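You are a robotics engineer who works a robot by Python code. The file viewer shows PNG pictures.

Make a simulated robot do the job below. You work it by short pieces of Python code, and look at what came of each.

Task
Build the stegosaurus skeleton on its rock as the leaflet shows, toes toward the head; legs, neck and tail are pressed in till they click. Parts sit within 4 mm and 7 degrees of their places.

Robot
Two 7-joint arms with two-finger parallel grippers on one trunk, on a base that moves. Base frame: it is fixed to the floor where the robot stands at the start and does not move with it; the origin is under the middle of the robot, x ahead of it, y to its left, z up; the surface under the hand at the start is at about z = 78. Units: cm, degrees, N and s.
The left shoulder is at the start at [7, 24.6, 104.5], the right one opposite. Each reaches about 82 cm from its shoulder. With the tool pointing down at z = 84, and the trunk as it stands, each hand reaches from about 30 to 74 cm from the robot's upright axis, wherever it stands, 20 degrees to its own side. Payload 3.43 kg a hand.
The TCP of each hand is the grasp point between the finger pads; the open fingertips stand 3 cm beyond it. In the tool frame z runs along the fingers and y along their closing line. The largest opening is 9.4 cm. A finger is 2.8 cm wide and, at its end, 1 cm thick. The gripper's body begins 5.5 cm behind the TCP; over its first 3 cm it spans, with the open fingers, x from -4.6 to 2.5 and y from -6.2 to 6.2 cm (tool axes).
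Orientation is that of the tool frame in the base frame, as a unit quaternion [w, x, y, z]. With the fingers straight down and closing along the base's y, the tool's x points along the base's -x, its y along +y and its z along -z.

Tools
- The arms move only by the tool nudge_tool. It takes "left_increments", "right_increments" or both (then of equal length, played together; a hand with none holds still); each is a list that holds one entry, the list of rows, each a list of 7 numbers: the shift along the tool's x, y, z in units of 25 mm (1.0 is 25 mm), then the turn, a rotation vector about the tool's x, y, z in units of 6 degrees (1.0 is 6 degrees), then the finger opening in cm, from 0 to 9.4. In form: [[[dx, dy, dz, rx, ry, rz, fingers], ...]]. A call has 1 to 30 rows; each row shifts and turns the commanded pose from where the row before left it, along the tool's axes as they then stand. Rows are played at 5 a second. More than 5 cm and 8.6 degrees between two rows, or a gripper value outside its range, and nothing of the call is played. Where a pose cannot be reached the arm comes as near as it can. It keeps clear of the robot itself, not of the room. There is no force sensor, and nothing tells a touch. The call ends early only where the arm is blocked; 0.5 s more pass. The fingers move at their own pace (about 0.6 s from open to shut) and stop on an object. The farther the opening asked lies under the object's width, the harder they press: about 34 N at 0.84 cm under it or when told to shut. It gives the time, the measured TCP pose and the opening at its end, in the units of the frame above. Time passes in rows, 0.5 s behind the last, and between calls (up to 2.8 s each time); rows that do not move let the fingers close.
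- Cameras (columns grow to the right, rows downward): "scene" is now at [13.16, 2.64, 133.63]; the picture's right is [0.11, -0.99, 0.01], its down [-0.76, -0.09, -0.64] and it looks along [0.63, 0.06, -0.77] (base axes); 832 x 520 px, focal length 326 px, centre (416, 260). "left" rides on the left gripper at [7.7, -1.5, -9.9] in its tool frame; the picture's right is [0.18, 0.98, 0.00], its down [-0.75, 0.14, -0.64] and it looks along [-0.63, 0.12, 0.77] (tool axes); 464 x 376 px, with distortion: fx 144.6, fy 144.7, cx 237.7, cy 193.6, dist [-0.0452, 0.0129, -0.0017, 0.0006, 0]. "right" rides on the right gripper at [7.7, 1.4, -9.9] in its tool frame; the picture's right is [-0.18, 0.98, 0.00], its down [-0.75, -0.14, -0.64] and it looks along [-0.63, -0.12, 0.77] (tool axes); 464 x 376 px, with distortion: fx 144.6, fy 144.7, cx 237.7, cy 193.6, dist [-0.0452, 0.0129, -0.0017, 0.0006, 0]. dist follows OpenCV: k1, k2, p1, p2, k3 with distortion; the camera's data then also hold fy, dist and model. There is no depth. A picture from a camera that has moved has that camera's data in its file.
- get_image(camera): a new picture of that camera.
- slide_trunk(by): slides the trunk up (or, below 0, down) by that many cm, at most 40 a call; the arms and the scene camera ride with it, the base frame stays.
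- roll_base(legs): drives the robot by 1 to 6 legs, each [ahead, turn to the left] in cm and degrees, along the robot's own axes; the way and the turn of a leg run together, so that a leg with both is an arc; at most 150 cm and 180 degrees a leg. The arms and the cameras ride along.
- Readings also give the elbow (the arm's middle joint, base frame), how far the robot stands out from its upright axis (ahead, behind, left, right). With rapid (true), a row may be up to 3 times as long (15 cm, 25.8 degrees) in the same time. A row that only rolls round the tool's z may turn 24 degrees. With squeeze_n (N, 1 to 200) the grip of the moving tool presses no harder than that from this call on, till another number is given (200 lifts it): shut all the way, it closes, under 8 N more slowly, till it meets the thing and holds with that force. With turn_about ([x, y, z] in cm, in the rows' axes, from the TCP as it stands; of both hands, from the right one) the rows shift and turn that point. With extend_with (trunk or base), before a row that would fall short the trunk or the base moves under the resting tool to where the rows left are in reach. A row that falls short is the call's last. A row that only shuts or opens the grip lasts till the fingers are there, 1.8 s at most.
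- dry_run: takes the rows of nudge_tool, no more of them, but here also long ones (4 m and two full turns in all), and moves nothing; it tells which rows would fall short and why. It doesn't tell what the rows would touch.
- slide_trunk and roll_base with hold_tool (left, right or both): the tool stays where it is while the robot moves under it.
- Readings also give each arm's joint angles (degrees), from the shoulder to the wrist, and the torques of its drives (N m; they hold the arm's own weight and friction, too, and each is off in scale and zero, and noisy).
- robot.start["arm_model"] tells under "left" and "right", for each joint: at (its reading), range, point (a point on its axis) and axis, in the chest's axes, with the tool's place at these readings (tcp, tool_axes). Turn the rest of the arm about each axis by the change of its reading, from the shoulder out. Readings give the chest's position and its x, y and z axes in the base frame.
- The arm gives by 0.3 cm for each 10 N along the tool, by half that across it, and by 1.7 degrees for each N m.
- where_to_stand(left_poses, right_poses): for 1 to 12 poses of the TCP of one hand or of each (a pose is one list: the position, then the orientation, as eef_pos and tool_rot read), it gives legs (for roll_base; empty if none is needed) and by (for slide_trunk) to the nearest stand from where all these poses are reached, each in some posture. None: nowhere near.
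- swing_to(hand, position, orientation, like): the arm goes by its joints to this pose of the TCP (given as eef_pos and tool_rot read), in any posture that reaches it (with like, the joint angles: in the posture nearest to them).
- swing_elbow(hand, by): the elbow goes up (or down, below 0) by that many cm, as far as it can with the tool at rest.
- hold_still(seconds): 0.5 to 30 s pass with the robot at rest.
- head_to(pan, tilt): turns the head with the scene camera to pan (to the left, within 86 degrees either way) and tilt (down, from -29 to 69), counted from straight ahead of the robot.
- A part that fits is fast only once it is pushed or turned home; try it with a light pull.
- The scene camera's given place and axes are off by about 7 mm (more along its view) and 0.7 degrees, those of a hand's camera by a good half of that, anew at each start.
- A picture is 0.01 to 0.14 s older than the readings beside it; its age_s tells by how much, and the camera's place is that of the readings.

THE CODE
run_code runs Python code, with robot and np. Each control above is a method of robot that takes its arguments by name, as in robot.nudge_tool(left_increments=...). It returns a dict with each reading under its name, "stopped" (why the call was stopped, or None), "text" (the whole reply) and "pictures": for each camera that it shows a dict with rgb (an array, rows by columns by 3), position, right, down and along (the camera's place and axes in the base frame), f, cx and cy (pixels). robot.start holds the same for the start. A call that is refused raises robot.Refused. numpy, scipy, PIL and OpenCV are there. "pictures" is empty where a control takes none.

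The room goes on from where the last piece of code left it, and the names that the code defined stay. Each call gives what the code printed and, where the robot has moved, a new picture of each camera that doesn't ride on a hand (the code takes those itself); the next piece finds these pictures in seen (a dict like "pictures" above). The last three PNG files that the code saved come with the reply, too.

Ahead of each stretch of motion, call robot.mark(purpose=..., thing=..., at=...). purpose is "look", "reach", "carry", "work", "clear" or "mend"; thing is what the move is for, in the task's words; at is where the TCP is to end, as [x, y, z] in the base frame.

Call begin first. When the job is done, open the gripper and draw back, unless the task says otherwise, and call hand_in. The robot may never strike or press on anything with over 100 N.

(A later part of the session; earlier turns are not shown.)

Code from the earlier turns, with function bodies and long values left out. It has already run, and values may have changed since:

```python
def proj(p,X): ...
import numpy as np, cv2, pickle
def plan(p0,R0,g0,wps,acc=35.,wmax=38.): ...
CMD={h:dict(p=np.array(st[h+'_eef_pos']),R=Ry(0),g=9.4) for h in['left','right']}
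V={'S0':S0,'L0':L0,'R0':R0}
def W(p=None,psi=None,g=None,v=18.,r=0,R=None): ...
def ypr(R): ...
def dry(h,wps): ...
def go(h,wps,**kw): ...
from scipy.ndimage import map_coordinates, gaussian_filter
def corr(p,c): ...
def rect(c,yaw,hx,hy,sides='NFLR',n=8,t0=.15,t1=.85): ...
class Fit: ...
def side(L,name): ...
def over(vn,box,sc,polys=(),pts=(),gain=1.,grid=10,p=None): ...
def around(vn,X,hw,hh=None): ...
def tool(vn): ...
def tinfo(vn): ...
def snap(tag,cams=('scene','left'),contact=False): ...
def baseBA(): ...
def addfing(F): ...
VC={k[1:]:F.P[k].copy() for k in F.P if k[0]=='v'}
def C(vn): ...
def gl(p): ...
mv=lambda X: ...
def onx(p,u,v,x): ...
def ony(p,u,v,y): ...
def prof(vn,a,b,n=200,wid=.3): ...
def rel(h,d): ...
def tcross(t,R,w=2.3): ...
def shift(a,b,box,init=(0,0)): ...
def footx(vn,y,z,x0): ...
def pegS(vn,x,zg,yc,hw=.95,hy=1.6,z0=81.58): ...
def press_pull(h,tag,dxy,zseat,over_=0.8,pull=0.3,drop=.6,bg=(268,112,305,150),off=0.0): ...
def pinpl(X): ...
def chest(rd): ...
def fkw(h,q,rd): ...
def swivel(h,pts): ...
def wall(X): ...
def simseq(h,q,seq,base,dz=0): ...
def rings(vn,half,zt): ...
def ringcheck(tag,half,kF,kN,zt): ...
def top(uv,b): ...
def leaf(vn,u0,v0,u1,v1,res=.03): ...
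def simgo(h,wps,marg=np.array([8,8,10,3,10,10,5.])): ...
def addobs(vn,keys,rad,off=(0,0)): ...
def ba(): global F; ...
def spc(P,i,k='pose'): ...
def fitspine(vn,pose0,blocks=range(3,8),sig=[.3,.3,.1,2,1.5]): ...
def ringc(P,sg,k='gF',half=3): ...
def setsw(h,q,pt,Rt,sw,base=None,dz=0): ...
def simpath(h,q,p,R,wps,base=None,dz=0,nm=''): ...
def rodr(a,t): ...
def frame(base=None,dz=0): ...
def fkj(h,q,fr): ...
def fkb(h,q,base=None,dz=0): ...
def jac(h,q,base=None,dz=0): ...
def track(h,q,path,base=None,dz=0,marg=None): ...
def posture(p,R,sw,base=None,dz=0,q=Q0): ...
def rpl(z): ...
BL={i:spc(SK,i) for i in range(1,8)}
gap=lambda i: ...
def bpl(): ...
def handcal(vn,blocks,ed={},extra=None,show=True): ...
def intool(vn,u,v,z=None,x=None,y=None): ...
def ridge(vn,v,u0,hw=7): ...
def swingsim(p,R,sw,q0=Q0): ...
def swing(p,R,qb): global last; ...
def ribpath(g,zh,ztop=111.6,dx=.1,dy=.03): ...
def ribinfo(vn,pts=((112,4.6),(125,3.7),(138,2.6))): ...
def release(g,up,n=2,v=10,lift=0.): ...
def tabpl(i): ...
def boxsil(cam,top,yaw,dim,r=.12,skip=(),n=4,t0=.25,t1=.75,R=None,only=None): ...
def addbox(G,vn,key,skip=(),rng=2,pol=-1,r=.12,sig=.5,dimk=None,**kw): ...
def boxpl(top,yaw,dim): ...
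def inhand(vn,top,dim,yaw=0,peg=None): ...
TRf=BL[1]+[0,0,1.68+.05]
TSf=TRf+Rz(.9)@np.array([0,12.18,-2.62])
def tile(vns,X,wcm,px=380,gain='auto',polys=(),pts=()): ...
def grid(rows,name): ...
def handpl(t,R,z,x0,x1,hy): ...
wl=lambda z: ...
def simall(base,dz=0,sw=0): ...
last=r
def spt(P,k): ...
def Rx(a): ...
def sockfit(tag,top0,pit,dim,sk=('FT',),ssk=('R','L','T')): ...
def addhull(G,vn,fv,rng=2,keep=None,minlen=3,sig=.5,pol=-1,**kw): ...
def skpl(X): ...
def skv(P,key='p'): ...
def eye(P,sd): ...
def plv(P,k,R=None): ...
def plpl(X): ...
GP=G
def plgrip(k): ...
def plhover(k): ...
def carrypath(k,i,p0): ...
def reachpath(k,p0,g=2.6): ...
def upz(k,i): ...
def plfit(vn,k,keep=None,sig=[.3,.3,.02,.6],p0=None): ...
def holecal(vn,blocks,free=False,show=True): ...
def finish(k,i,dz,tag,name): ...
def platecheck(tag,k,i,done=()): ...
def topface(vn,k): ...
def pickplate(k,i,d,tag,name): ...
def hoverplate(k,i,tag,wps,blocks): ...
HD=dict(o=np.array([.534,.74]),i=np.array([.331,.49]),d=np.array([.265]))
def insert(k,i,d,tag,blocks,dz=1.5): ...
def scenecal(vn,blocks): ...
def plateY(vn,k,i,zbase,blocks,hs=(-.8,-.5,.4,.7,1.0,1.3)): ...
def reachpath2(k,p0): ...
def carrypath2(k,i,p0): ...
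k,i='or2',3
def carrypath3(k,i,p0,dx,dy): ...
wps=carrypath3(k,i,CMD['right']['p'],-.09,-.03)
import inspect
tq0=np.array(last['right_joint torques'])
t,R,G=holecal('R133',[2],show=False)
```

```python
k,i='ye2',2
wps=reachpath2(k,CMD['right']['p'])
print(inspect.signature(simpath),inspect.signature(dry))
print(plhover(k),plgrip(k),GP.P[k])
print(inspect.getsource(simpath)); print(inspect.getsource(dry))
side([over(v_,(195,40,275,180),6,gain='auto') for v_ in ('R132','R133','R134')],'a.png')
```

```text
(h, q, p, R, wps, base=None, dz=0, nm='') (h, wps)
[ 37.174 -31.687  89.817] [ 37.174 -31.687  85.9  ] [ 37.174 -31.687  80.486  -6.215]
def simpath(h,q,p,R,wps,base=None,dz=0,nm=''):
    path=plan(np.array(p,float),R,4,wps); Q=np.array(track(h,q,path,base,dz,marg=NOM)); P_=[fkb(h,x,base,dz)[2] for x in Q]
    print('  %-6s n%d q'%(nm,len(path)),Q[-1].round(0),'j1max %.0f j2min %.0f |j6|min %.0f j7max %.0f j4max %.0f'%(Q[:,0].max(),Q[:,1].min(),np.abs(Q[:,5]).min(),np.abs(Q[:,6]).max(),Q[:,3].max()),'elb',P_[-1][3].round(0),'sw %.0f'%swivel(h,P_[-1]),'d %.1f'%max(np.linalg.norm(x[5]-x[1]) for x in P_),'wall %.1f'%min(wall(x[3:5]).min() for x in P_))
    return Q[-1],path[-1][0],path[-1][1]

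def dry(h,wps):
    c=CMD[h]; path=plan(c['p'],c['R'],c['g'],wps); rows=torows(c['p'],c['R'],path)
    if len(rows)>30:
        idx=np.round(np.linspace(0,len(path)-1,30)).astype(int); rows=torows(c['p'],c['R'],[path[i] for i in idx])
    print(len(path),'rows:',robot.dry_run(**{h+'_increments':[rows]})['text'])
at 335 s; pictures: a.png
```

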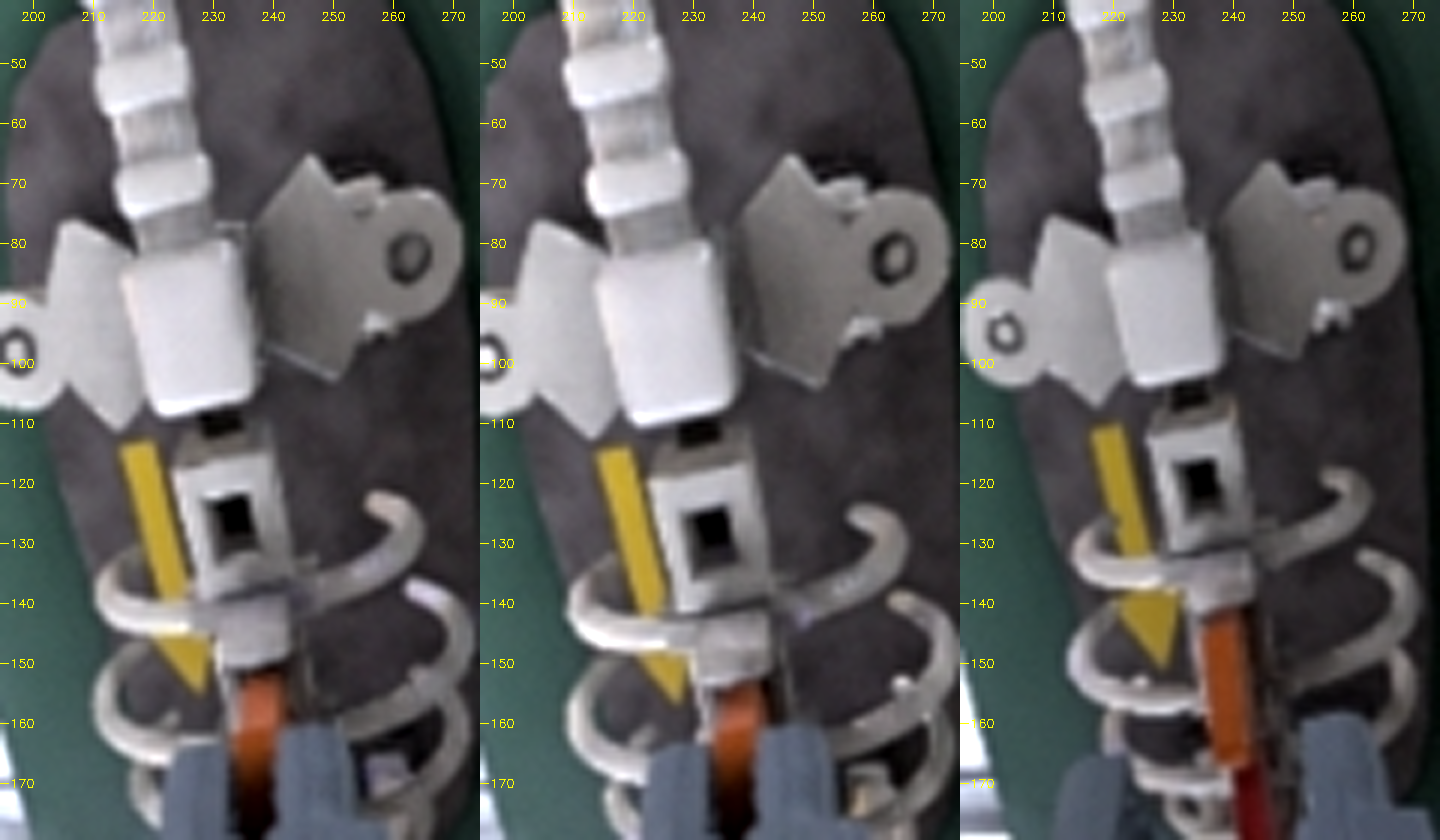

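```python
q0=np.array(last['right_joint angles'])
qe,pe,Re=simpath('right',q0,CMD['right']['p'],CMD['right']['R'],wps,nm='reach')
dry('right',wps)
q2,p2,R2=simpath('right',qe,pe,Re,[W(plgrip(k),v=6),W(plgrip(k)+[0,0,2],v=4)],nm='pick')
simpath('right',q2,p2,R2,carrypath3(k,i,p2,-.1,-.06),nm='carry')
print(wps); print(TRf,TSf)
```

```text
reach  n20 q [161.  44. -62. 125.  -2.  -9.  67.] j1max 163 j2min -12 |j6|min 9 j7max 133 j4max 133 elb [ 31. -28. 142.] sw 1 d 45.9 wall 12.6
20 rows: every row is in reach
  pick   n7 q [158.  48. -60. 123.  -3.  -7.  66.] j1max 160 j2min 45 |j6|min 5 j7max 67 j4max 124 elb [ 32. -28. 140.] sw 0 d 36.3 wall 11.9
  carry  n26 q [139. -14.  -5.  90.  33. -58. 134.] j1max 162 j2min -17 |j6|min 7 j7max 138 j4max 135 elb [ 25.   3. 143.] sw -13 d 48.4 wall 12.4
[{'p': (43.0, np.float64(12.038455225972493), np.float64(108.79342332812165)), 'R': None, 'g': 2.6, 'v': 16, 'r': 4}, {'p': (42.5, -14, 98.5), 'R': None, 'g': None, 'v': 22, 'r': 8}, {'p': array([ 37.174, -31.687,  92.017]), 'R': array([[ 0.098,  0.995,  0.   ],
       [ 0.995, -0.098,  0.   ],
       [ 0.   ,  0.   , -1.   ]]), 'g': None, 'v': 20, 'r': 2.2}, {'p': array([ 37.174, -31.687,  89.817]), 'R': None, 'g': None, 'v': 8, 'r': 0}]
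[48.513 20.985 99.094] [48.322 33.163 96.474]
at 335 s; pictures: scene
```

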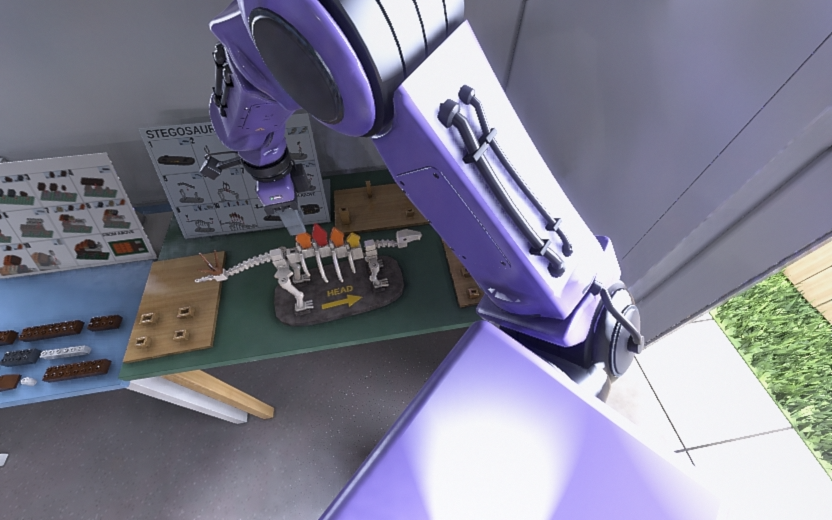

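```python
c=CMD['right']; path=plan(c['p'],c['R'],c['g'],wps)
for p_,R_,g_ in path[:7]: print(p_.round(2),'far finger x %.2f..%.2f y %.2f..%.2f tip z %.2f'%(p_[0]+1.3,p_[0]+2.3,p_[1]-1.4,p_[1]+1.4,p_[2]-3))
for kk,ii in (('or2',3),('re',4),('or1',5),('ye1',6)):
    kk=[x for x in GP.P if x.startswith(kk[:2]) and len(GP.P[x])==4][0] if kk not in GP.P else kk
    X=plv(dict(GP.P,**{kk:np.r_[BL[ii],.9]}),kk); print(kk,ii,X[:5].round(2).tolist())
```

```text
[ 47.9   14.27 108.79] far finger x 49.20..50.20 y 12.87..15.67 tip z 105.79
[ 46.17  13.46 108.79] far finger x 47.47..48.47 y 12.06..14.86 tip z 105.79
[ 44.36  12.11 108.57] far finger x 45.66..46.66 y 10.71..13.51 tip z 105.57
[ 43.24  10.22 108.02] far finger x 44.54..45.54 y 8.82..11.62 tip z 105.02
[ 42.92   8.1  107.24] far finger x 44.22..45.22 y 6.70..9.50 tip z 104.24
[ 42.87   5.25 106.11] far finger x 44.17..45.17 y 3.85..6.65 tip z 103.11
[ 42.8    1.41 104.59] far finger x 44.10..45.10 y 0.01..2.81 tip z 101.59
or2 3 [[48.29, 13.94, 98.73], [48.27, 15.27, 98.73], [48.26, 15.98, 102.02], [48.28, 14.6, 104.49], [48.3, 13.23, 102.02]]
red 4 [[48.34, 10.74, 98.25], [48.32, 12.08, 98.25], [48.31, 12.78, 101.93], [48.33, 11.41, 105.35], [48.35, 10.03, 101.93]]
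or1 5 [[48.39, 7.55, 97.05], [48.37, 8.88, 97.05], [48.35, 9.59, 100.34], [48.38, 8.21, 102.82], [48.4, 6.84, 100.34]]
ye1 6 [[48.43, 4.35, 95.49], [48.41, 5.68, 95.49], [48.4, 6.39, 98.27], [48.42, 5.01, 99.96], [48.45, 3.64, 98.27]]
at 335 s; pictures: none, as the robot has not moved
```

```python
robot.mark(purpose='reach',thing='yellow plate',at=[float(x) for x in plgrip(k).round(2)])
go('right',wps); snap(135,('scene','right')); print(last['right_elbow']); print('topface',topface('R135',k))
pl_=plpl(plv(GP.P,k))
side([over('R135',(205,120,275,200),8,polys=pl_,gain='auto'),over('R135',(205,120,275,200),8,gain='auto')],'a.png')
```

```text
right t 339.7 pos [ 37.14 -31.88  89.86] cmd [ 37.174 -31.687  89.817] d [-0.034 -0.193  0.043] yaw,tx,ty [-95.838  -0.162   0.008] grip 2.59 stopped None
   q [160.8, 43.9, -62.3, 124.8, -0.3, -9.1, 65.4] tq [6.33, -11.08, -0.44, -0.37, 0.07, 0.19, -0.07]
R135 fused [ 37.138 -31.797  89.872] [-95.86  -0.09  -0.06] meas-cmd-off [-0.055 -0.165  0.082] w 2.59
[29.88, -28.02, 141.93]
topface [-0.023 -0.013 -0.013]
at 340 s; pictures: scene, a.png
```

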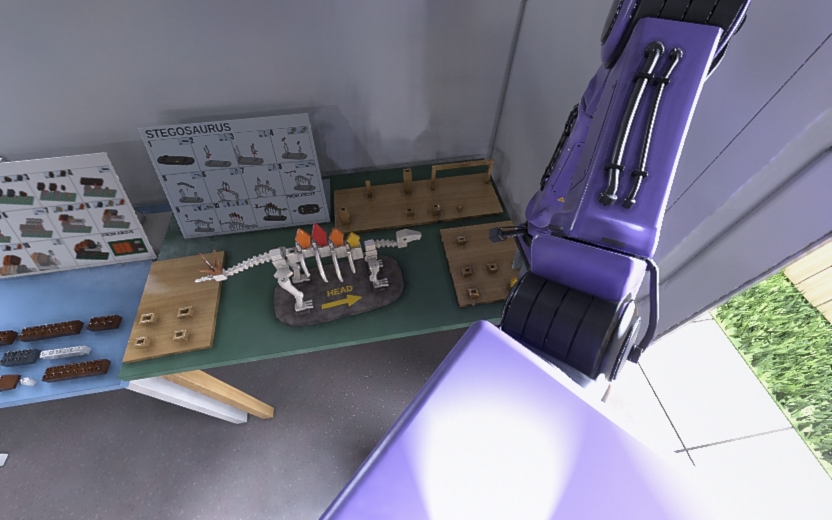

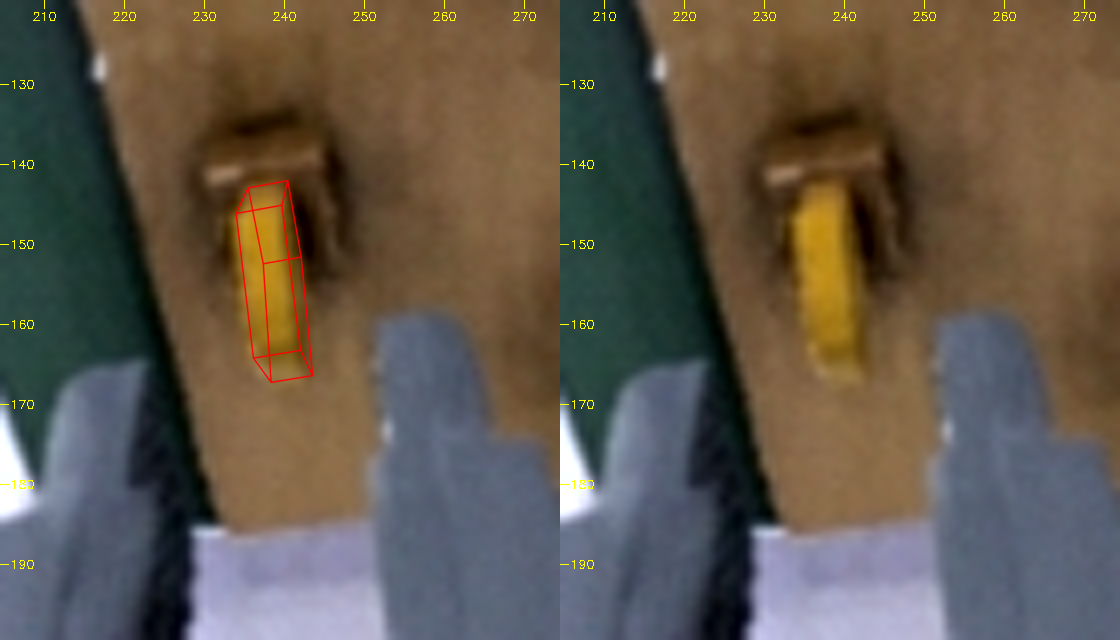

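```python
for n in range(95,136):
    vn='R%d'%n
    if vn in V:
        v=V[vn]; cp=v['cmd']['right']['p']; t,R=tool(vn)
        near=[kk for kk in ('ye1','ye2','or1','or2','red') if kk in GP.P and np.linalg.norm(GP.P[kk][:2]-cp[:2])<1]
        nb=[j for j in BL if np.linalg.norm(BL[j][:2]-cp[:2])<1] if isinstance(BL,dict) else [j for j in range(1,8) if np.linalg.norm(BL[j][:2]-cp[:2])<1]
        ref=GP.P[near[0]][:3] if near else (BL[nb[0]] if nb else None)
        if ref is not None: print(vn,near,nb,'cmd-ref',(cp-ref).round(3),'fused-ref',(t-ref).round(3),ypr(R).round(2),'w',v['rd']['right_grip_width'])
```

```text
R105 ['ye1'] [] cmd-ref [0.    0.    9.337] fused-ref [-0.011  0.044  9.346] [-95.85   0.28  -0.1 ] w 2.54
R106 ['ye1'] [] cmd-ref [-0.09  -0.02   5.419] fused-ref [-0.154  0.001  5.483] [-95.87   0.22  -0.09] w 2.54
R107 ['ye1'] [] cmd-ref [-0.09  -0.02   5.419] fused-ref [-0.128  0.01   5.432] [-95.89   0.     0.22] w 0.62
R108 ['ye1'] [] cmd-ref [-0.09  -0.02   7.419] fused-ref [-0.102 -0.011  7.459] [-95.85   0.02   0.17] w 0.62
R109 [] [6] cmd-ref [0.05 0.05 7.35] fused-ref [0.113 0.016 7.333] [-89.22   0.25   0.1 ] w 0.62
R110 [] [6] cmd-ref [-0.05  0.05  5.85] fused-ref [-0.127  0.107  5.971] [-89.26   0.15   0.08] w 0.62
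R111 [] [6] cmd-ref [-0.05   0.05   8.767] fused-ref [-0.097  0.071  8.86 ] [-89.26   0.19   0.04] w 2.6
R112 ['or1'] [] cmd-ref [ 0.     0.    10.653] fused-ref [-0.041  0.073 10.82 ] [-95.89   0.06  -0.13] w 2.6
R113 ['or1'] [] cmd-ref [-0.04  -0.02   6.038] fused-ref [-0.023  0.     6.098] [-95.89   0.03  -0.11] w 2.6
R114 ['or1'] [] cmd-ref [-0.04  -0.02   6.038] fused-ref [-0.077  0.008  6.093] [-95.95  -0.11  -0.03] w 0.63
R115 ['or1'] [] cmd-ref [-0.04  -0.02   8.038] fused-ref [-0.079 -0.062  8.155] [-95.86  -0.19   0.06] w 0.61
R116 [] [5] cmd-ref [-0.03  0.05  7.95] fused-ref [-0.021  0.044  8.027] [-88.99  -0.17   0.15] w 0.61
R117 [] [5] cmd-ref [-0.09  0.1   6.45] fused-ref [-0.095  0.08   7.046] [-88.95   0.03  -0.29] w 0.61
R118 [] [5] cmd-ref [-0.09 -0.02  6.45] fused-ref [-0.107 -0.077  6.534] [-89.02  -0.09   0.  ] w 0.61
R119 [] [5] cmd-ref [-0.09  -0.02  10.064] fused-ref [-0.107 -0.075 10.08 ] [-89.02  -0.12  -0.01] w 2.63
R120 ['red'] [] cmd-ref [ 0.     0.    11.836] fused-ref [-0.057 -0.016 11.92 ] [-95.7    0.2    0.15] w 2.63
R121 ['red'] [] cmd-ref [0.04  0.    7.439] fused-ref [ 0.001 -0.015  7.476] [-95.61   0.26   0.18] w 2.63
R122 ['red'] [] cmd-ref [0.04  0.    7.439] fused-ref [-0.047 -0.008  7.553] [-95.72  -0.    -0.16] w 0.62
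R123 ['red'] [] cmd-ref [0.04  0.    9.439] fused-ref [ 0.039 -0.066  9.466] [-95.73   0.01  -0.14] w 0.62
R124 [] [4] cmd-ref [-0.07 -0.06  9.35] fused-ref [-0.107 -0.079  9.429] [-89.2    0.15   0.29] w 0.62
R125 [] [4] cmd-ref [ 0.01 -0.04  8.  ] fused-ref [-0.17  -0.119  8.415] [-89.09   0.3   -0.06] w 0.62
R126 [] [4] cmd-ref [-0.1  -0.03  7.9 ] fused-ref [-0.111 -0.066  7.941] [-89.17   0.15   0.2 ] w 0.62
R127 [] [4] cmd-ref [-0.1  -0.03 11.4 ] fused-ref [-0.106 -0.091 11.561] [-89.2    0.18   0.11] w 2.63
R128 ['or2'] [] cmd-ref [ 0.     0.    10.648] fused-ref [-0.055 -0.061 10.678] [-95.64   0.17   0.01] w 2.63
R129 ['or2'] [] cmd-ref [0.03  0.02  6.083] fused-ref [-0.131  0.033  6.193] [-95.69   0.08   0.01] w 2.63
R130 ['or2'] [] cmd-ref [0.03  0.02  6.083] fused-ref [-0.046 -0.003  6.218] [-95.68  -0.02  -0.  ] w 0.61
R131 ['or2'] [] cmd-ref [0.03  0.02  8.083] fused-ref [-0.061 -0.062  8.153] [-95.67  -0.03   0.02] w 0.61
R132 [] [3] cmd-ref [-0.09 -0.03  7.4 ] fused-ref [-0.149 -0.048  7.43 ] [-89.42   0.12   0.05] w 0.61
R133 [] [3] cmd-ref [-0.115 -0.07   6.6  ] fused-ref [-0.044 -0.118  6.617] [-89.23   0.23   0.07] w 0.61
R134 [] [3] cmd-ref [-0.115 -0.07  10.064] fused-ref [-0.183 -0.09  10.15 ] [-89.46   0.13  -0.1 ] w 2.59
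R135 ['ye2'] [] cmd-ref [0.    0.    9.331] fused-ref [-0.037 -0.11   9.385] [-95.86  -0.09  -0.06] w 2.59
at 340 s; pictures: none, as the robot has not moved
```

```python
pickplate(k,i,(.02,.03),136,'yellow plate')
```

```text
right t 341.0 pos [ 37.03 -31.74  85.96] cmd [ 37.194 -31.657  85.9  ] d [-0.164 -0.083  0.06 ] yaw,tx,ty [-95.838  -0.162   0.008] grip 2.59 stopped None
   q [154.4, 50.8, -57.6, 120.7, -1.3, -4.5, 64.4] tq [6.71, -10.14, -0.35, -0.13, 0.02, 0.18, -0.09]
R136 fused [ 37.133 -31.687  85.969] [-95.82  -0.08   0.07] meas-cmd-off [-0.092 -0.046  0.103] w 2.59
right t 341.9 pos [ 37.01 -31.74  85.97] cmd [ 37.194 -31.657  85.9  ] d [-0.184 -0.083  0.07 ] yaw,tx,ty [-95.838  -0.239   0.093] grip 0.61 stopped None
   q [154.1, 50.7, -57.4, 120.6, -1.2, -4.5, 64.4] tq [7.19, -9.71, -0.97, 0.12, -0.03, 0.11, -0.14]
R137 fused [ 37.122 -31.691  85.972] [-95.82  -0.18   0.16] meas-cmd-off [-0.109 -0.051  0.108] w 0.61
right t 343.1 pos [ 37.01 -31.68  87.99] cmd [ 37.194 -31.657  87.9  ] d [-0.184 -0.023  0.09 ] yaw,tx,ty [-95.838  -0.239   0.093] grip 0.6 stopped None
   q [157.4, 47.2, -59.9, 123.0, -0.3, -6.6, 64.5] tq [7.4, -11.06, -0.85, -0.14, 0.11, 0.01, -0.12]
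R138 fused [ 37.075 -31.652  87.978] [-95.85  -0.2    0.11] meas-cmd-off [-0.179  0.007  0.118] w 0.6
at 343 s; pictures: scene, a.png
```

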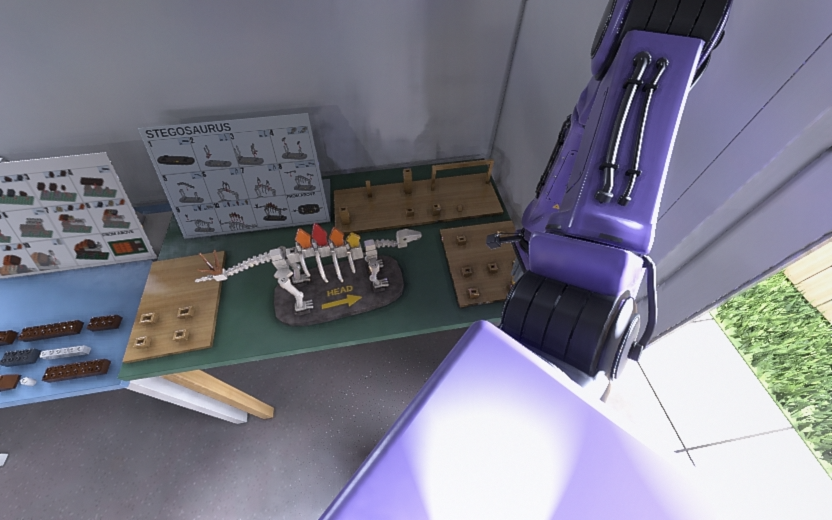

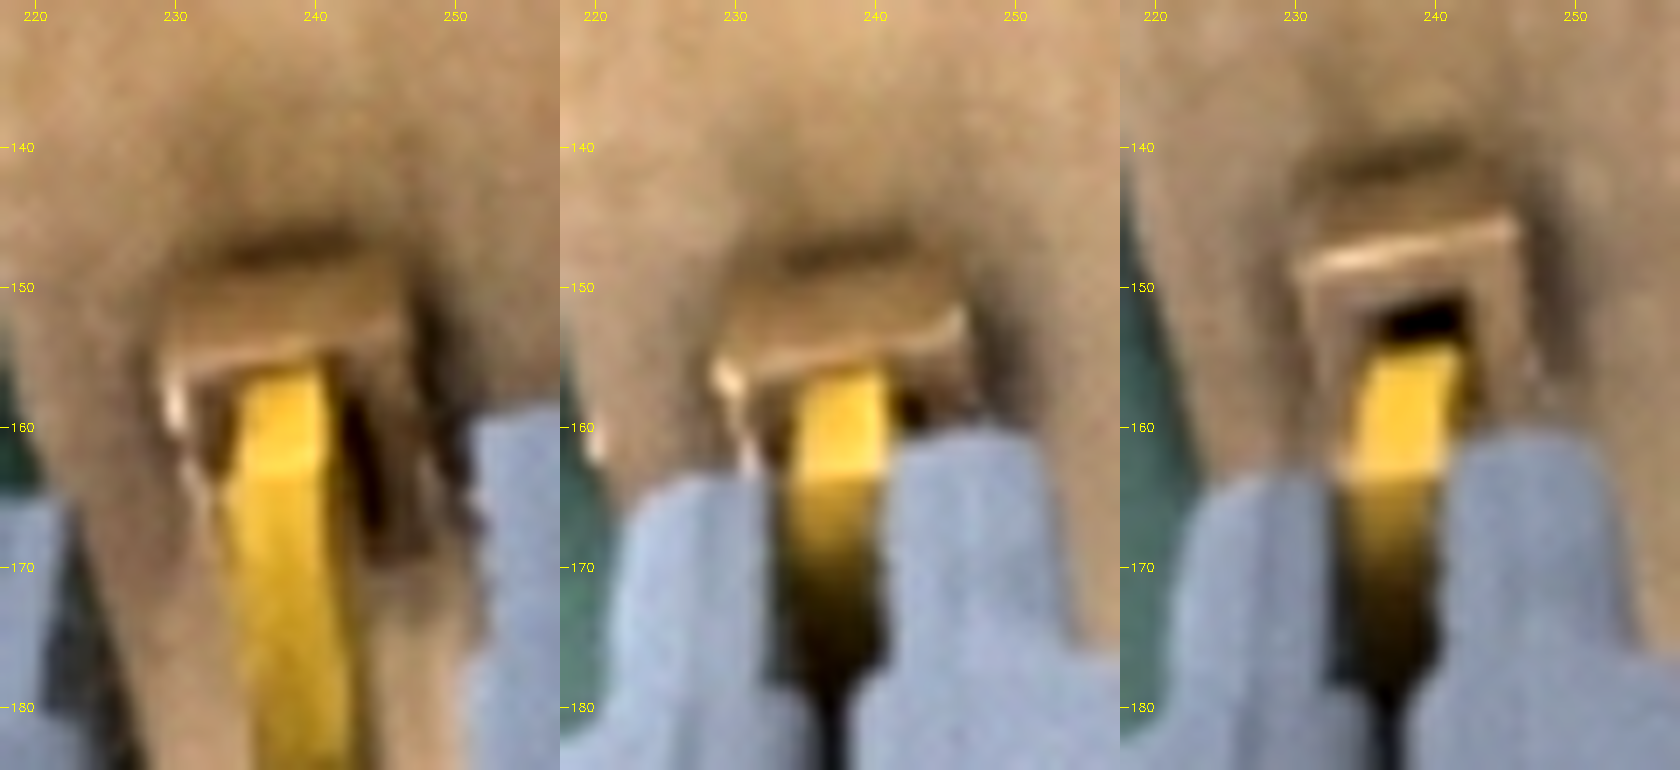

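```python
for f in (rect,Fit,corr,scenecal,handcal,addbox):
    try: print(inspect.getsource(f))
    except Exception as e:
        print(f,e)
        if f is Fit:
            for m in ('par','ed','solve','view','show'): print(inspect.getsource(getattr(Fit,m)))
print(HD)
side([over('R%d'%n,(218,130,258,185),14,gain='auto') for n in (108,138,109)],'a.png')
```

```text
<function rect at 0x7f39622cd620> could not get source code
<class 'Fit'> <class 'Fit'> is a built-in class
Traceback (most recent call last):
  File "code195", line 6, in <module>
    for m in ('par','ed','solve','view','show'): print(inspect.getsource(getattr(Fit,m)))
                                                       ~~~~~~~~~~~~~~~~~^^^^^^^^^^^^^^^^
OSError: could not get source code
at 343 s; pictures: none, as the robot has not moved
```

```python
print(HD)
print(np.round(rect(BL[2],.9,.914,1.167,'N',5,.15,.85),2) if not isinstance(rect(BL[2],.9,.914,1.167,'N',5,.15,.85),tuple) else rect(BL[2],.9,.914,1.167,'N',5,.15,.85))
for s in 'NFLR': print(s,rect(np.zeros(3),0,1,2,s,2,0,1))
side([over('R%d'%n,(218,130,258,185),14,gain='auto') for n in (108,138,109)],'a.png')
```

```text
{'o': array([0.534, 0.74 ]), 'i': array([0.331, 0.49 ]), 'd': array([0.265])}
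(array([[47.659, 16.967, 98.324],
       [47.653, 17.375, 98.324],
       [47.647, 17.784, 98.324],
       [47.64 , 18.192, 98.324],
       [47.634, 18.6  , 98.324]]), array([[-0.016,  1.   ,  0.   ],
       [-0.016,  1.   ,  0.   ],
       [-0.016,  1.   ,  0.   ],
       [-0.016,  1.   ,  0.   ],
       [-0.016,  1.   ,  0.   ]]), array([[-1.   , -0.016, -0.   ],
       [-1.   , -0.016, -0.   ],
       [-1.   , -0.016, -0.   ],
       [-1.   , -0.016, -0.   ],
       [-1.   , -0.016, -0.   ]]))
N (array([[-1., -2.,  0.],
       [-1.,  2.,  0.]]), array([[0., 1., 0.],
       [0., 1., 0.]]), array([[-1., -0., -0.],
       [-1., -0., -0.]]))
F (array([[ 1., -2.,  0.],
       [ 1.,  2.,  0.]]), array([[0., 1., 0.],
       [0., 1., 0.]]), array([[1., 0., 0.],
       [1., 0., 0.]]))
L (array([[-1.,  2.,  0.],
       [ 1.,  2.,  0.]]), array([[1., 0., 0.],
       [1., 0., 0.]]), array([[-0.,  1.,  0.],
       [-0.,  1.,  0.]]))
R (array([[-1., -2.,  0.],
       [ 1., -2.,  0.]]), array([[1., 0., 0.],
       [1., 0., 0.]]), array([[ 0., -1., -0.],
       [ 0., -1., -0.]]))
at 343 s; pictures: a.png
```

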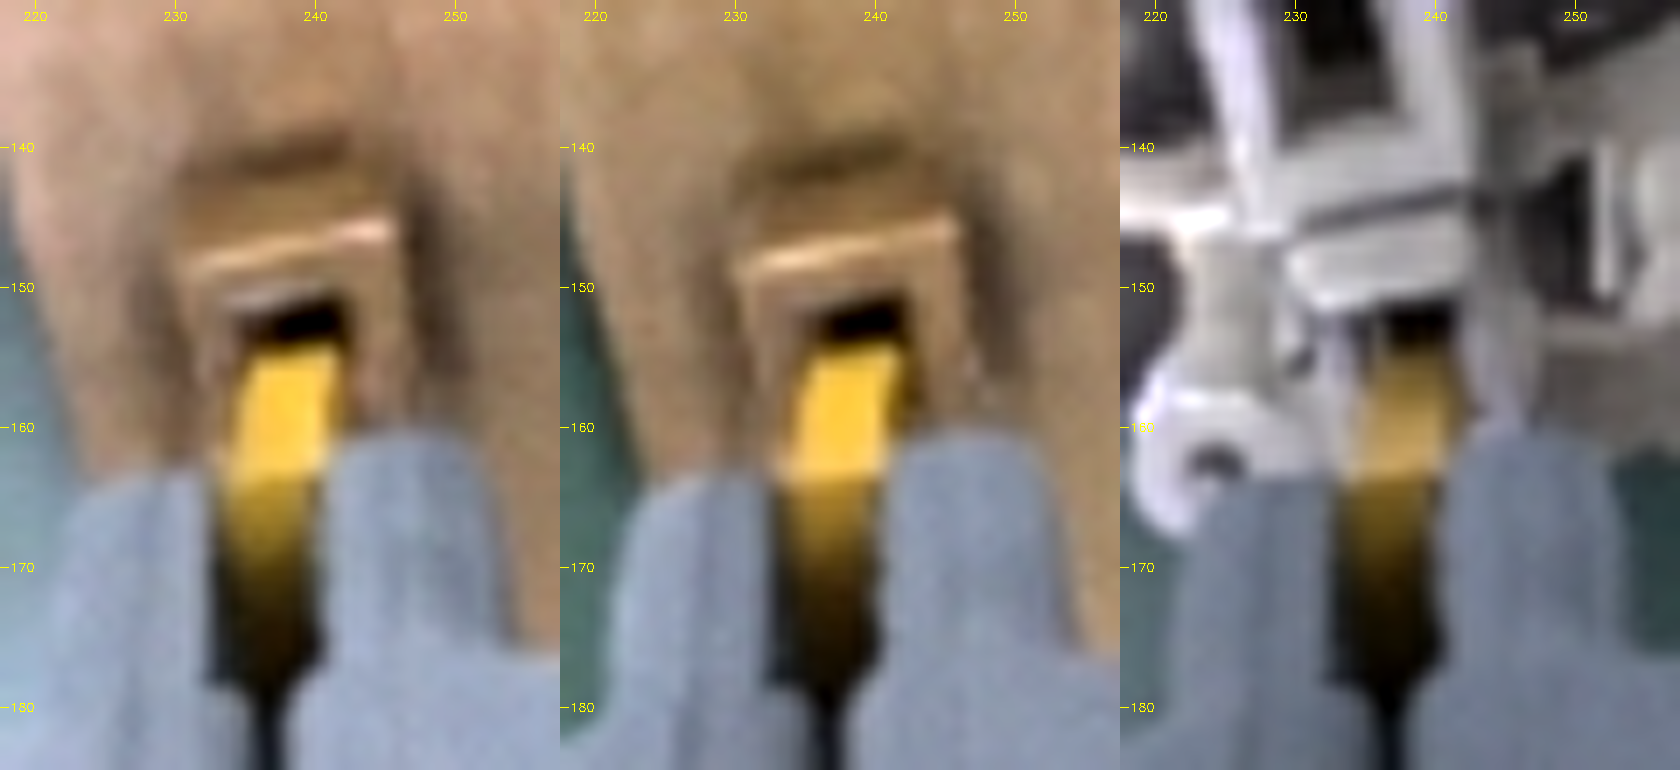

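```python
def holeedges(G,vn,j):
    G.ed(vn,lambda P,j=j:rect(BL[j],.9,P['b'][0],P['b'][1],'N',5,.15,.85),rng=2,pol=-1,name='N%d'%j)
    G.ed(vn,lambda P,j=j:rect(BL[j]-[0,0,P['d'][0]],.9,P['i'][0],P['i'][1],'F',4,.3,.7),rng=2,pol=1,name='hF%d'%j)
    G.ed(vn,lambda P,j=j:rect(BL[j]-[0,0,P['d'][0]],.9,P['i'][0],P['i'][1],'L',3,.4,.8),rng=2,pol=1,name='hL%d'%j)
    G.ed(vn,lambda P,j=j:rect(BL[j],.9,P['o'][0],P['o'][1],'N',4,.25,.75),rng=2,pol=1,name='oN%d'%j)
    G.ed(vn,lambda P,j=j:rect(BL[j],.9,P['o'][0],P['o'][1],'R',3,.3,.7),rng=2,pol=1,name='oR%d'%j)
def rootedges(G,vn):
    c=lambda P:np.r_[TRf[:2],P['rz'][0]]
    G.ed(vn,lambda P:rect(c(P),.9,P['r'][0],1.2,'N',4,.05,.3),rng=2,pol=-1,name='rN')
    G.ed(vn,lambda P:rect(c(P),.9,P['r'][1],1.2,'F',8,.15,.85),rng=2,pol=-1,name='rF')
    G.ed(vn,lambda P:rect(c(P),.9,.9,P['r'][2],'R',8,.2,.8),rng=2,pol=-1,name='rR')
    G.ed(vn,lambda P:rect(BL[2],.9,.9,P['r'][3],'L',8,.15,.85),rng=2,pol=-1,name='bL')
GR=Fit(); GR.par('b',[.914,1.167],.02)
for kk in 'oid': GR.par(kk,HD[kk],.01)
GR.par('r',[.9,.9,1.3,1.167],.4); GR.par('rz',[TRf[2]],.15)
vs=['R132','R133','R134']
for vn in vs:
    VC.pop(vn,None); GR.par('v'+vn,np.zeros(6),[.15]*3+[.1]*3); holeedges(GR,vn,2); rootedges(GR,vn)
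GR.solve((1.5,1.2,1,.7)); print(GR.P['r'],GR.sd['r'],GR.P['rz'],GR.cost); GR.show(thr=.7)
for vn in vs:
    t,R=tool(corr(V[vn],GR.P['v'+vn])); print(vn,(R.T@(BL[3]-t)).round(3))
side([GR.view(vn,(205,70,255,145),10,gain=1.) for vn in vs],'a.png')
```

```text
[0.889 0.911 1.105 1.104] [0.029 0.018 0.031 0.023] [99.092] 38.45132990316407
b [0.926 1.167] +- [0.01 0.02]
o [0.531 0.731] +- [0.01 0.01]
i [0.33 0.48] +- [0.01 0.01]
d [0.263] +- [0.01]
r [0.889 0.911 1.105 1.104] +- [0.03 0.02 0.03 0.02]
rz [99.092] +- [0.15]
vR132 [ 0.135 -0.03  -0.05   0.005  0.02   0.007] +- [0.03 0.07 0.12 0.1  0.1  0.1 ]
vR133 [ 0.048 -0.067 -0.085  0.013  0.008 -0.001] +- [0.03 0.07 0.11 0.1  0.1  0.1 ]
vR134 [ 0.044 -0.025 -0.067  0.008  0.007  0.002] +- [0.04 0.08 0.12 0.1  0.1  0.1 ]
cost 38.5
  ed R132 oR2 2 / 3 mean 1.73 rms 1.73
  ed R132 rF 8 / 8 mean 0.05 rms 0.60
  ed R133 oR2 2 / 3 mean 1.66 rms 1.66
  ed R133 rN 4 / 4 mean 0.08 rms 0.51
  ed R133 rF 8 / 8 mean 0.03 rms 0.64
  ed R134 oR2 2 / 3 mean 1.43 rms 1.43
  ed R134 rF 8 / 8 mean 0.07 rms 0.43
R132 [0.002 0.005 7.448]
R133 [-0.008 -0.016  6.637]
R134 [ 0.01   0.108 10.184]
at 343 s; pictures: a.png
```

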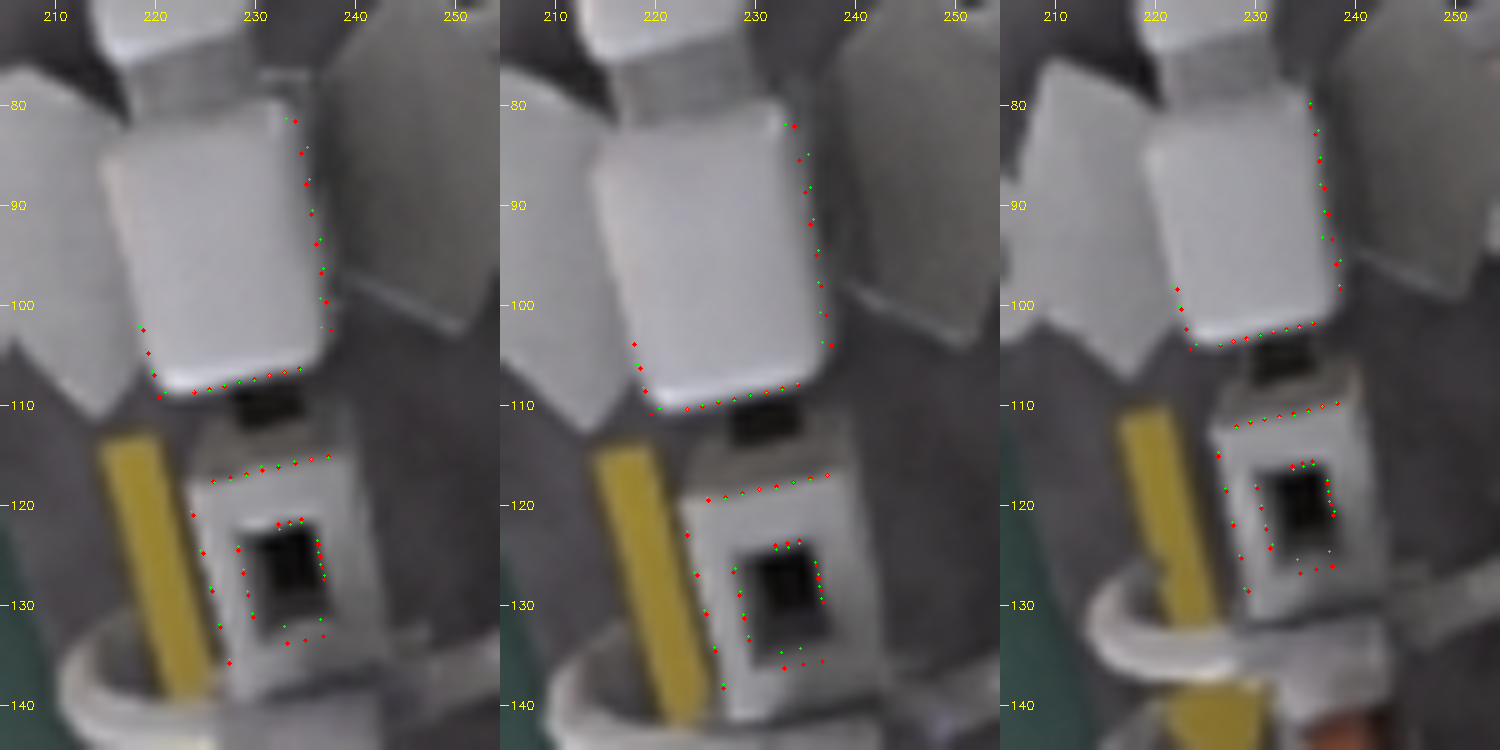

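```python
def rootcal(vn,extra=None):
    VC.pop(vn,None); G=Fit(); G.par('v'+vn,np.zeros(6),[.15]*3+[.1]*3)
    for kk in ('b','o','i','d','r','rz'): G.par(kk,GR.P[kk],.005)
    rootedges(G,vn)
    G.ed(vn,lambda P:rect(BL[2],.9,P['b'][0],P['b'][1],'N',5,.45,.9),rng=2,pol=-1,name='N2')
    if extra: extra(G)
    G.solve((1.5,1.2,1,.7)); t,R=tool(corr(V[vn],G.P['v'+vn])); print(vn,'seat in tool',(R.T@(BL[2]-t)).round(3),'cost',round(G.cost,1)); return t,R,G
wps=carrypath3(k,i,CMD['right']['p'],-.1,-.06)
go('right',wps); snap(139,('scene','right')); print(last['right_elbow'])
t,R,G=rootcal('R139'); G.show(thr=.6)
side([over('R138',(218,132,258,177),14,gain='auto'),over('R139',(218,132,258,177),14,gain='auto'),G.view('R139',(205,90,260,175),8,gain=1.)],'a.png')
```

```text
right t 348.6 pos [ 48.43  17.7  104.99] cmd [ 48.46   17.738 105.074] d [-0.03  -0.038 -0.084] yaw,tx,ty [-89.352  -0.001   0.162] grip 0.6 stopped None
   q [139.3, -10.9, -1.9, 90.0, 28.0, -57.7, 137.5] tq [18.91, 3.34, -2.18, -5.03, 0.03, 0.2, -0.13]
R139 fused [ 48.408  17.722 105.031] [-89.38   0.     0.1 ] meas-cmd-off [-0.079 -0.024 -0.065] w 0.6
[25.07, 1.84, 143.99]
R139 seat in tool [0.118 0.115 6.78 ] cost 8.2
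vR139 [ 0.052  0.071 -0.035 -0.008  0.02  -0.008] +- [0.03 0.05 0.12 0.1  0.1  0.1 ]
b [0.927 1.167] +- [0. 0.]
o [0.531 0.731] +- [0.01 0.  ]
i [0.33 0.48] +- [0. 0.]
d [0.263] +- [0.01]
r [0.888 0.911 1.105 1.104] +- [0. 0. 0. 0.]
rz [99.092] +- [0.]
cost 8.2
  ed R139 rN 4 / 4 mean 0.42 rms 0.54
  ed R139 rF 8 / 8 mean 0.11 rms 0.49
  ed R139 bL 8 / 8 mean -0.07 rms 0.40
at 349 s; pictures: scene, a.png
```

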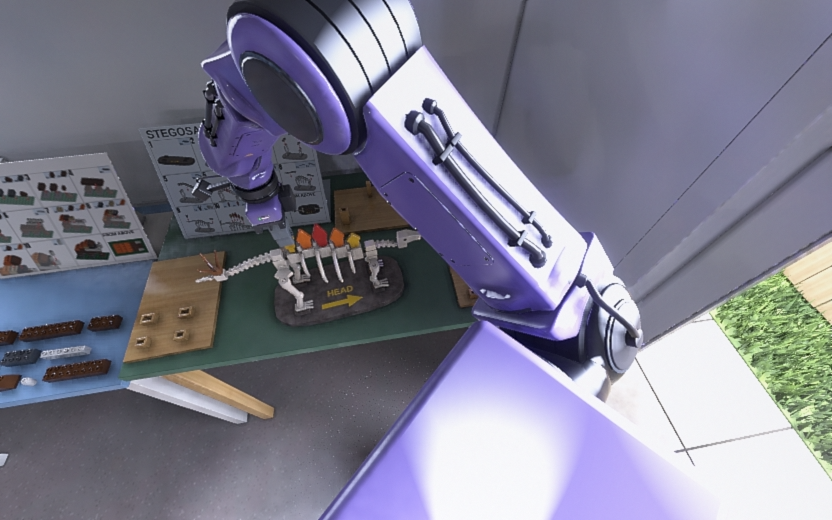

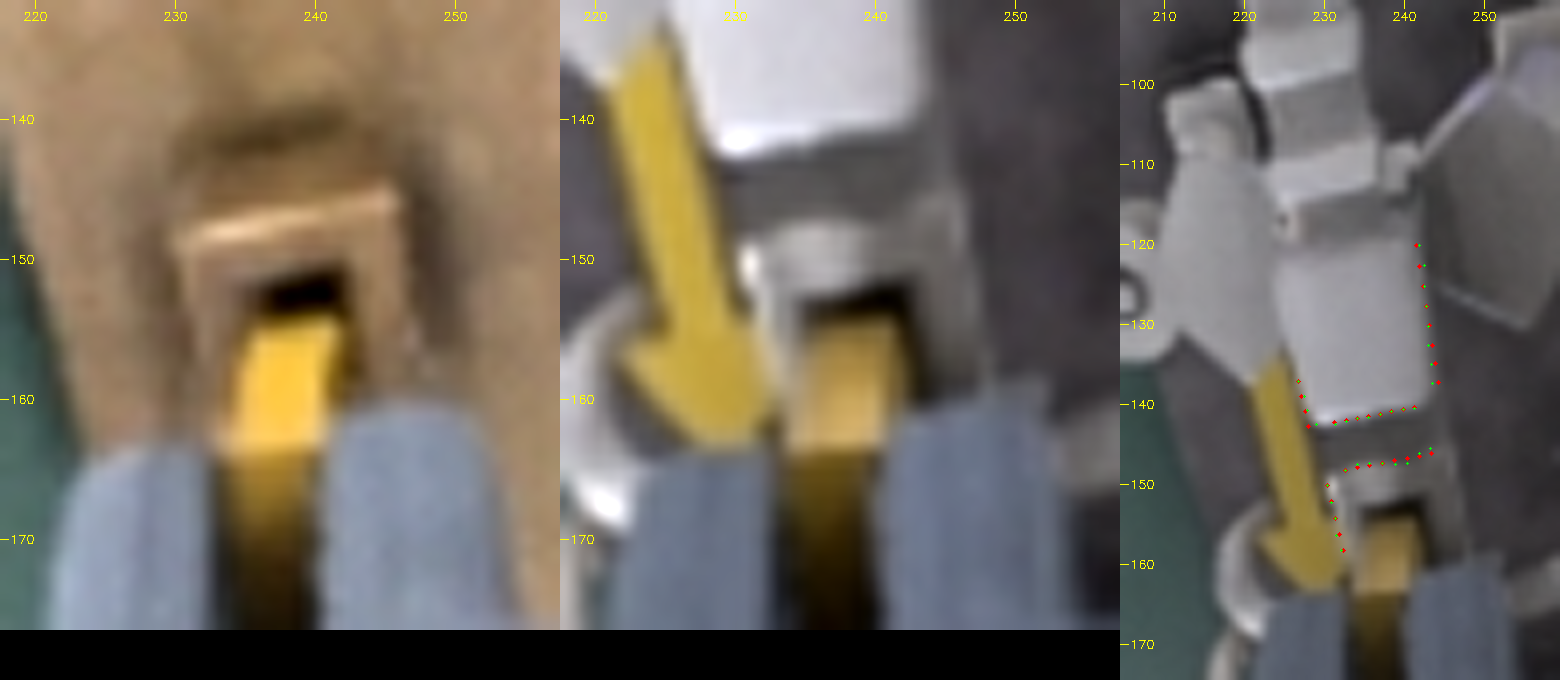

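```python
def prof(vn,z,x0,x1,ys,axis='x',n=121):
    v=V[vn]; t,R=tool(vn); p=C(vn); rgb=v['rgb'].astype(float); xs=np.linspace(x0,x1,n); out=np.zeros((n,3))
    for y in ys:
        Xt=np.c_[xs,np.full(n,y),np.full(n,z)] if axis=='x' else np.c_[np.full(n,y),xs,np.full(n,z)]
        uv=proj(p,t+Xt@R.T)
        for c_ in range(3): out[:,c_]+=map_coordinates(rgb[...,c_],[uv[:,1],uv[:,0]],order=3)/len(ys)
    return xs,out
def crossings(xs,s,lo=None,hi=None):
    j=s.argmin(); res=[]
    for sl in (slice(j,None,-1),slice(j,None)):
        a=s[sl]; x=xs[sl]; g=np.gradient(a); m=g.argmax(); res.append(x[m])
    return np.round(res,3),round(xs[j],3)
for vn,zh in (('R108',7.46),('R138',7.49),('R139',6.78)):
    xs,o=prof(vn,6.65,0,1.3,(-.05,.05,.15,.25)); pe=crossings(xs,o[:,:2].mean(1))
    xs,o2=prof(vn,zh+.265,-.2,1.1,(-.05,.05,.15,.25)); he=crossings(xs,o2[:,:2].mean(1))
    print(vn,'peg near edge',pe[0][0],'hole near edge',he[0][1])
    # across
    xs,o3=prof(vn,6.3,-.9,.9,(.42,.45),'y'); s=o3[:,0]-o3[:,2]; h=(s.max()+max(s[:15].mean(),s[-15:].mean()))/2; j=np.where(s>h)[0]; print('   peg across',xs[j[0]].round(3),xs[j[-1]].round(3),((xs[j[0]]+xs[j[-1]])/2).round(3))
    xc=np.mean(he[0]); xs,o4=prof(vn,zh+.265,-1.3,1.3,(he[1]-.02,he[1]+.02),'y',n=27); print('   across the dark slit',o4.mean(1).round(0).astype(int).tolist())
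for vn in ('R109','R110','R132','R133'):
    xs,o3=prof(vn,6.3,-.9,.9,(.42,.45),'y'); s=o3[:,0]-o3[:,2]; h=(s.max()+max(s[:15].mean(),s[-15:].mean()))/2; j=np.where(s>h)[0]; print(vn,'   peg across',xs[j[0]].round(3),xs[j[-1]].round(3),((xs[j[0]]+xs[j[-1]])/2).round(3))
def ex(G):
    vn='R139'; j=2
    G.ed(vn,lambda P:rect(BL[j]-[0,0,P['d'][0]],.9,P['i'][0],P['i'][1],'L',5,.2,.8),rng=1.2,pol=1,name='hL')
t,R,G=rootcal('R139',ex); G.show(thr=.1)
def T(vn,X):
    t,R=tool(vn); return t+np.array(X,float)@R.T
def box(x0,y0,hx,hy,z): return [[x0-hx,y0-hy,z],[x0+hx,y0-hy,z],[x0+hx,y0+hy,z],[x0-hx,y0+hy,z],[x0-hx,y0-hy,z]]
side([over('R139',(226,140,252,166),24,gain='auto',polys=[T('R139',box(a,b,.74,.534,6.78)),T('R139',box(a,b,.49,.331,7.045)),T('R139',box(a,b,1.104,.92,6.78))]) for a,b in ((0,0),(.118,.115))],'a.png')
```

```text
R108 peg near edge 0.379 hole near edge 0.342
   peg across -0.345 0.315 -0.015
   across the dark slit [45, 41, 38, 42, 54, 57, 55, 48, 34, 25, 19, 11, 4, 3, 3, 2, 5, 21, 38, 52, 57, 55, 52, 41, 32, 31, 34]
R138 peg near edge 0.39 hole near edge 0.32
   peg across -0.345 0.33 -0.007
   across the dark slit [46, 44, 42, 47, 56, 57, 53, 49, 40, 31, 20, 8, 4, 3, 2, 1, 6, 21, 40, 51, 57, 61, 54, 42, 33, 31, 35]
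R139 peg near edge 0.39 hole near edge 0.504
   peg across -0.9 -0.84 -0.87
   across the dark slit [114, 115, 111, 103, 111, 136, 123, 107, 90, 59, 45, 39, 31, 23, 19, 16, 14, 20, 41, 63, 75, 79, 80, 82, 68, 56, 57]
R109    peg across -0.36 0.3 -0.03
R110    peg across 0.84 0.9 0.87
R132    peg across -0.405 0.345 -0.03
R133    peg across -0.39 0.36 -0.015
R139 seat in tool [0.125 0.119 6.716] cost 11.9
vR139 [ 0.051  0.04   0.02   0.007  0.016 -0.009] +- [0.03 0.05 0.12 0.1  0.1  0.1 ]
b [0.927 1.167] +- [0. 0.]
o [0.531 0.731] +- [0.01 0.  ]
i [0.33  0.478] +- [0. 0.]
d [0.262] +- [0.]
r [0.888 0.911 1.104 1.105] +- [0. 0. 0. 0.]
rz [99.092] +- [0.]
cost 11.9
  ed R139 rN 4 / 4 mean 0.48 rms 0.61
  ed R139 rF 8 / 8 mean 0.15 rms 0.49
  ed R139 rR 8 / 8 mean 0.08 rms 0.13
  ed R139 bL 8 / 8 mean -0.23 rms 0.47
  ed R139 N2 5 / 5 mean -0.16 rms 0.23
  ed R139 hL 5 / 5 mean 0.54 rms 0.55
at 349 s; pictures: a.png
```

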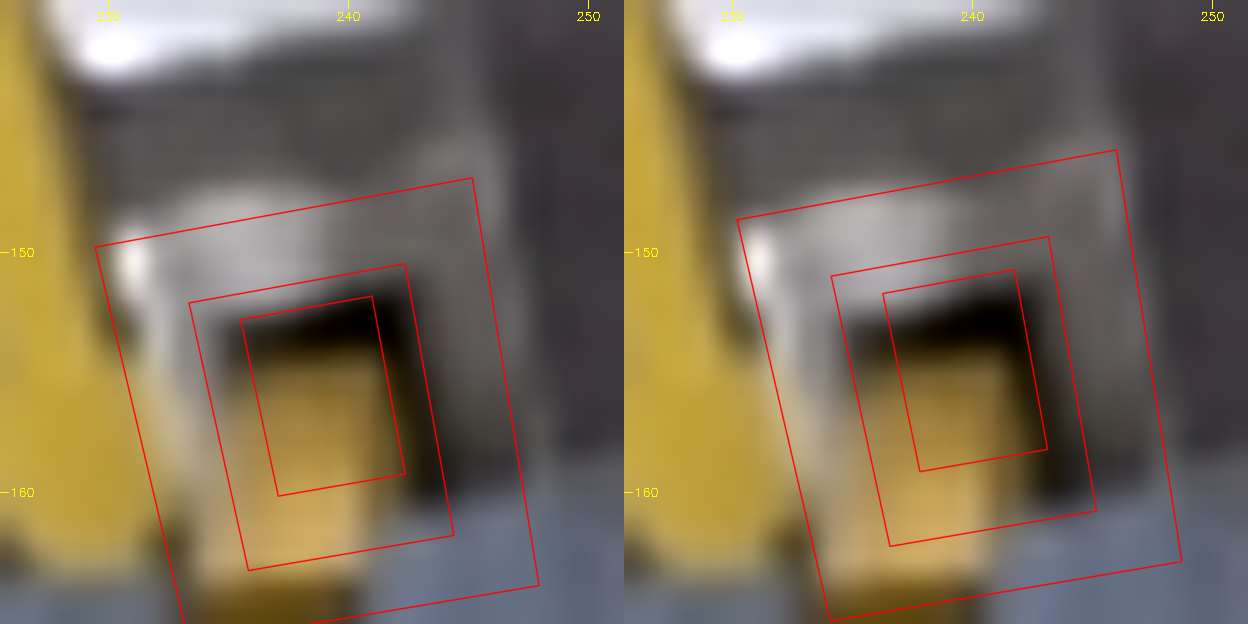

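```python
robot.mark(purpose='carry',thing='yellow plate',at=[48.57,17.86,103.85])
tq0=np.array(last['right_joint torques'])
go('right',[W(rel('right',(.10,.12,-.06)),v=.8,r=.03),W(rel('right',(.10,.12,-.8)),v=1.4)]); snap(140,('scene','right'),contact=True)
print('torque change',(np.array(last['right_joint torques'])-tq0).round(2))
t,R,G=rootcal('R140')
side([over(v_,(218,132,258,177),14,gain='auto') for v_ in ('R139','R140')]+[over('S140',around('S140',BL[i]+[0,0,2],22),14)],'a.png')
```

```text
right t 349.8 pos [ 48.48  17.95 104.32] cmd [ 48.56   17.858 104.274] d [-0.08   0.092  0.046] yaw,tx,ty [-89.352   0.      0.   ] grip 0.6 stopped None
   q [138.2, -11.0, -1.9, 89.7, 27.9, -56.7, 137.2] tq [18.8, 2.27, -1.99, -4.57, 0.06, 0.18, -0.15]
R140 fused [ 48.444  17.888 104.332] [-89.41  -0.     0.06] meas-cmd-off [-0.116  0.03   0.058] w 0.6
torque change [-0.11 -1.07  0.19  0.46  0.03 -0.02 -0.02]
R140 seat in tool [0.022 0.073 5.939] cost 6.5
at 350 s; pictures: scene, a.png
```

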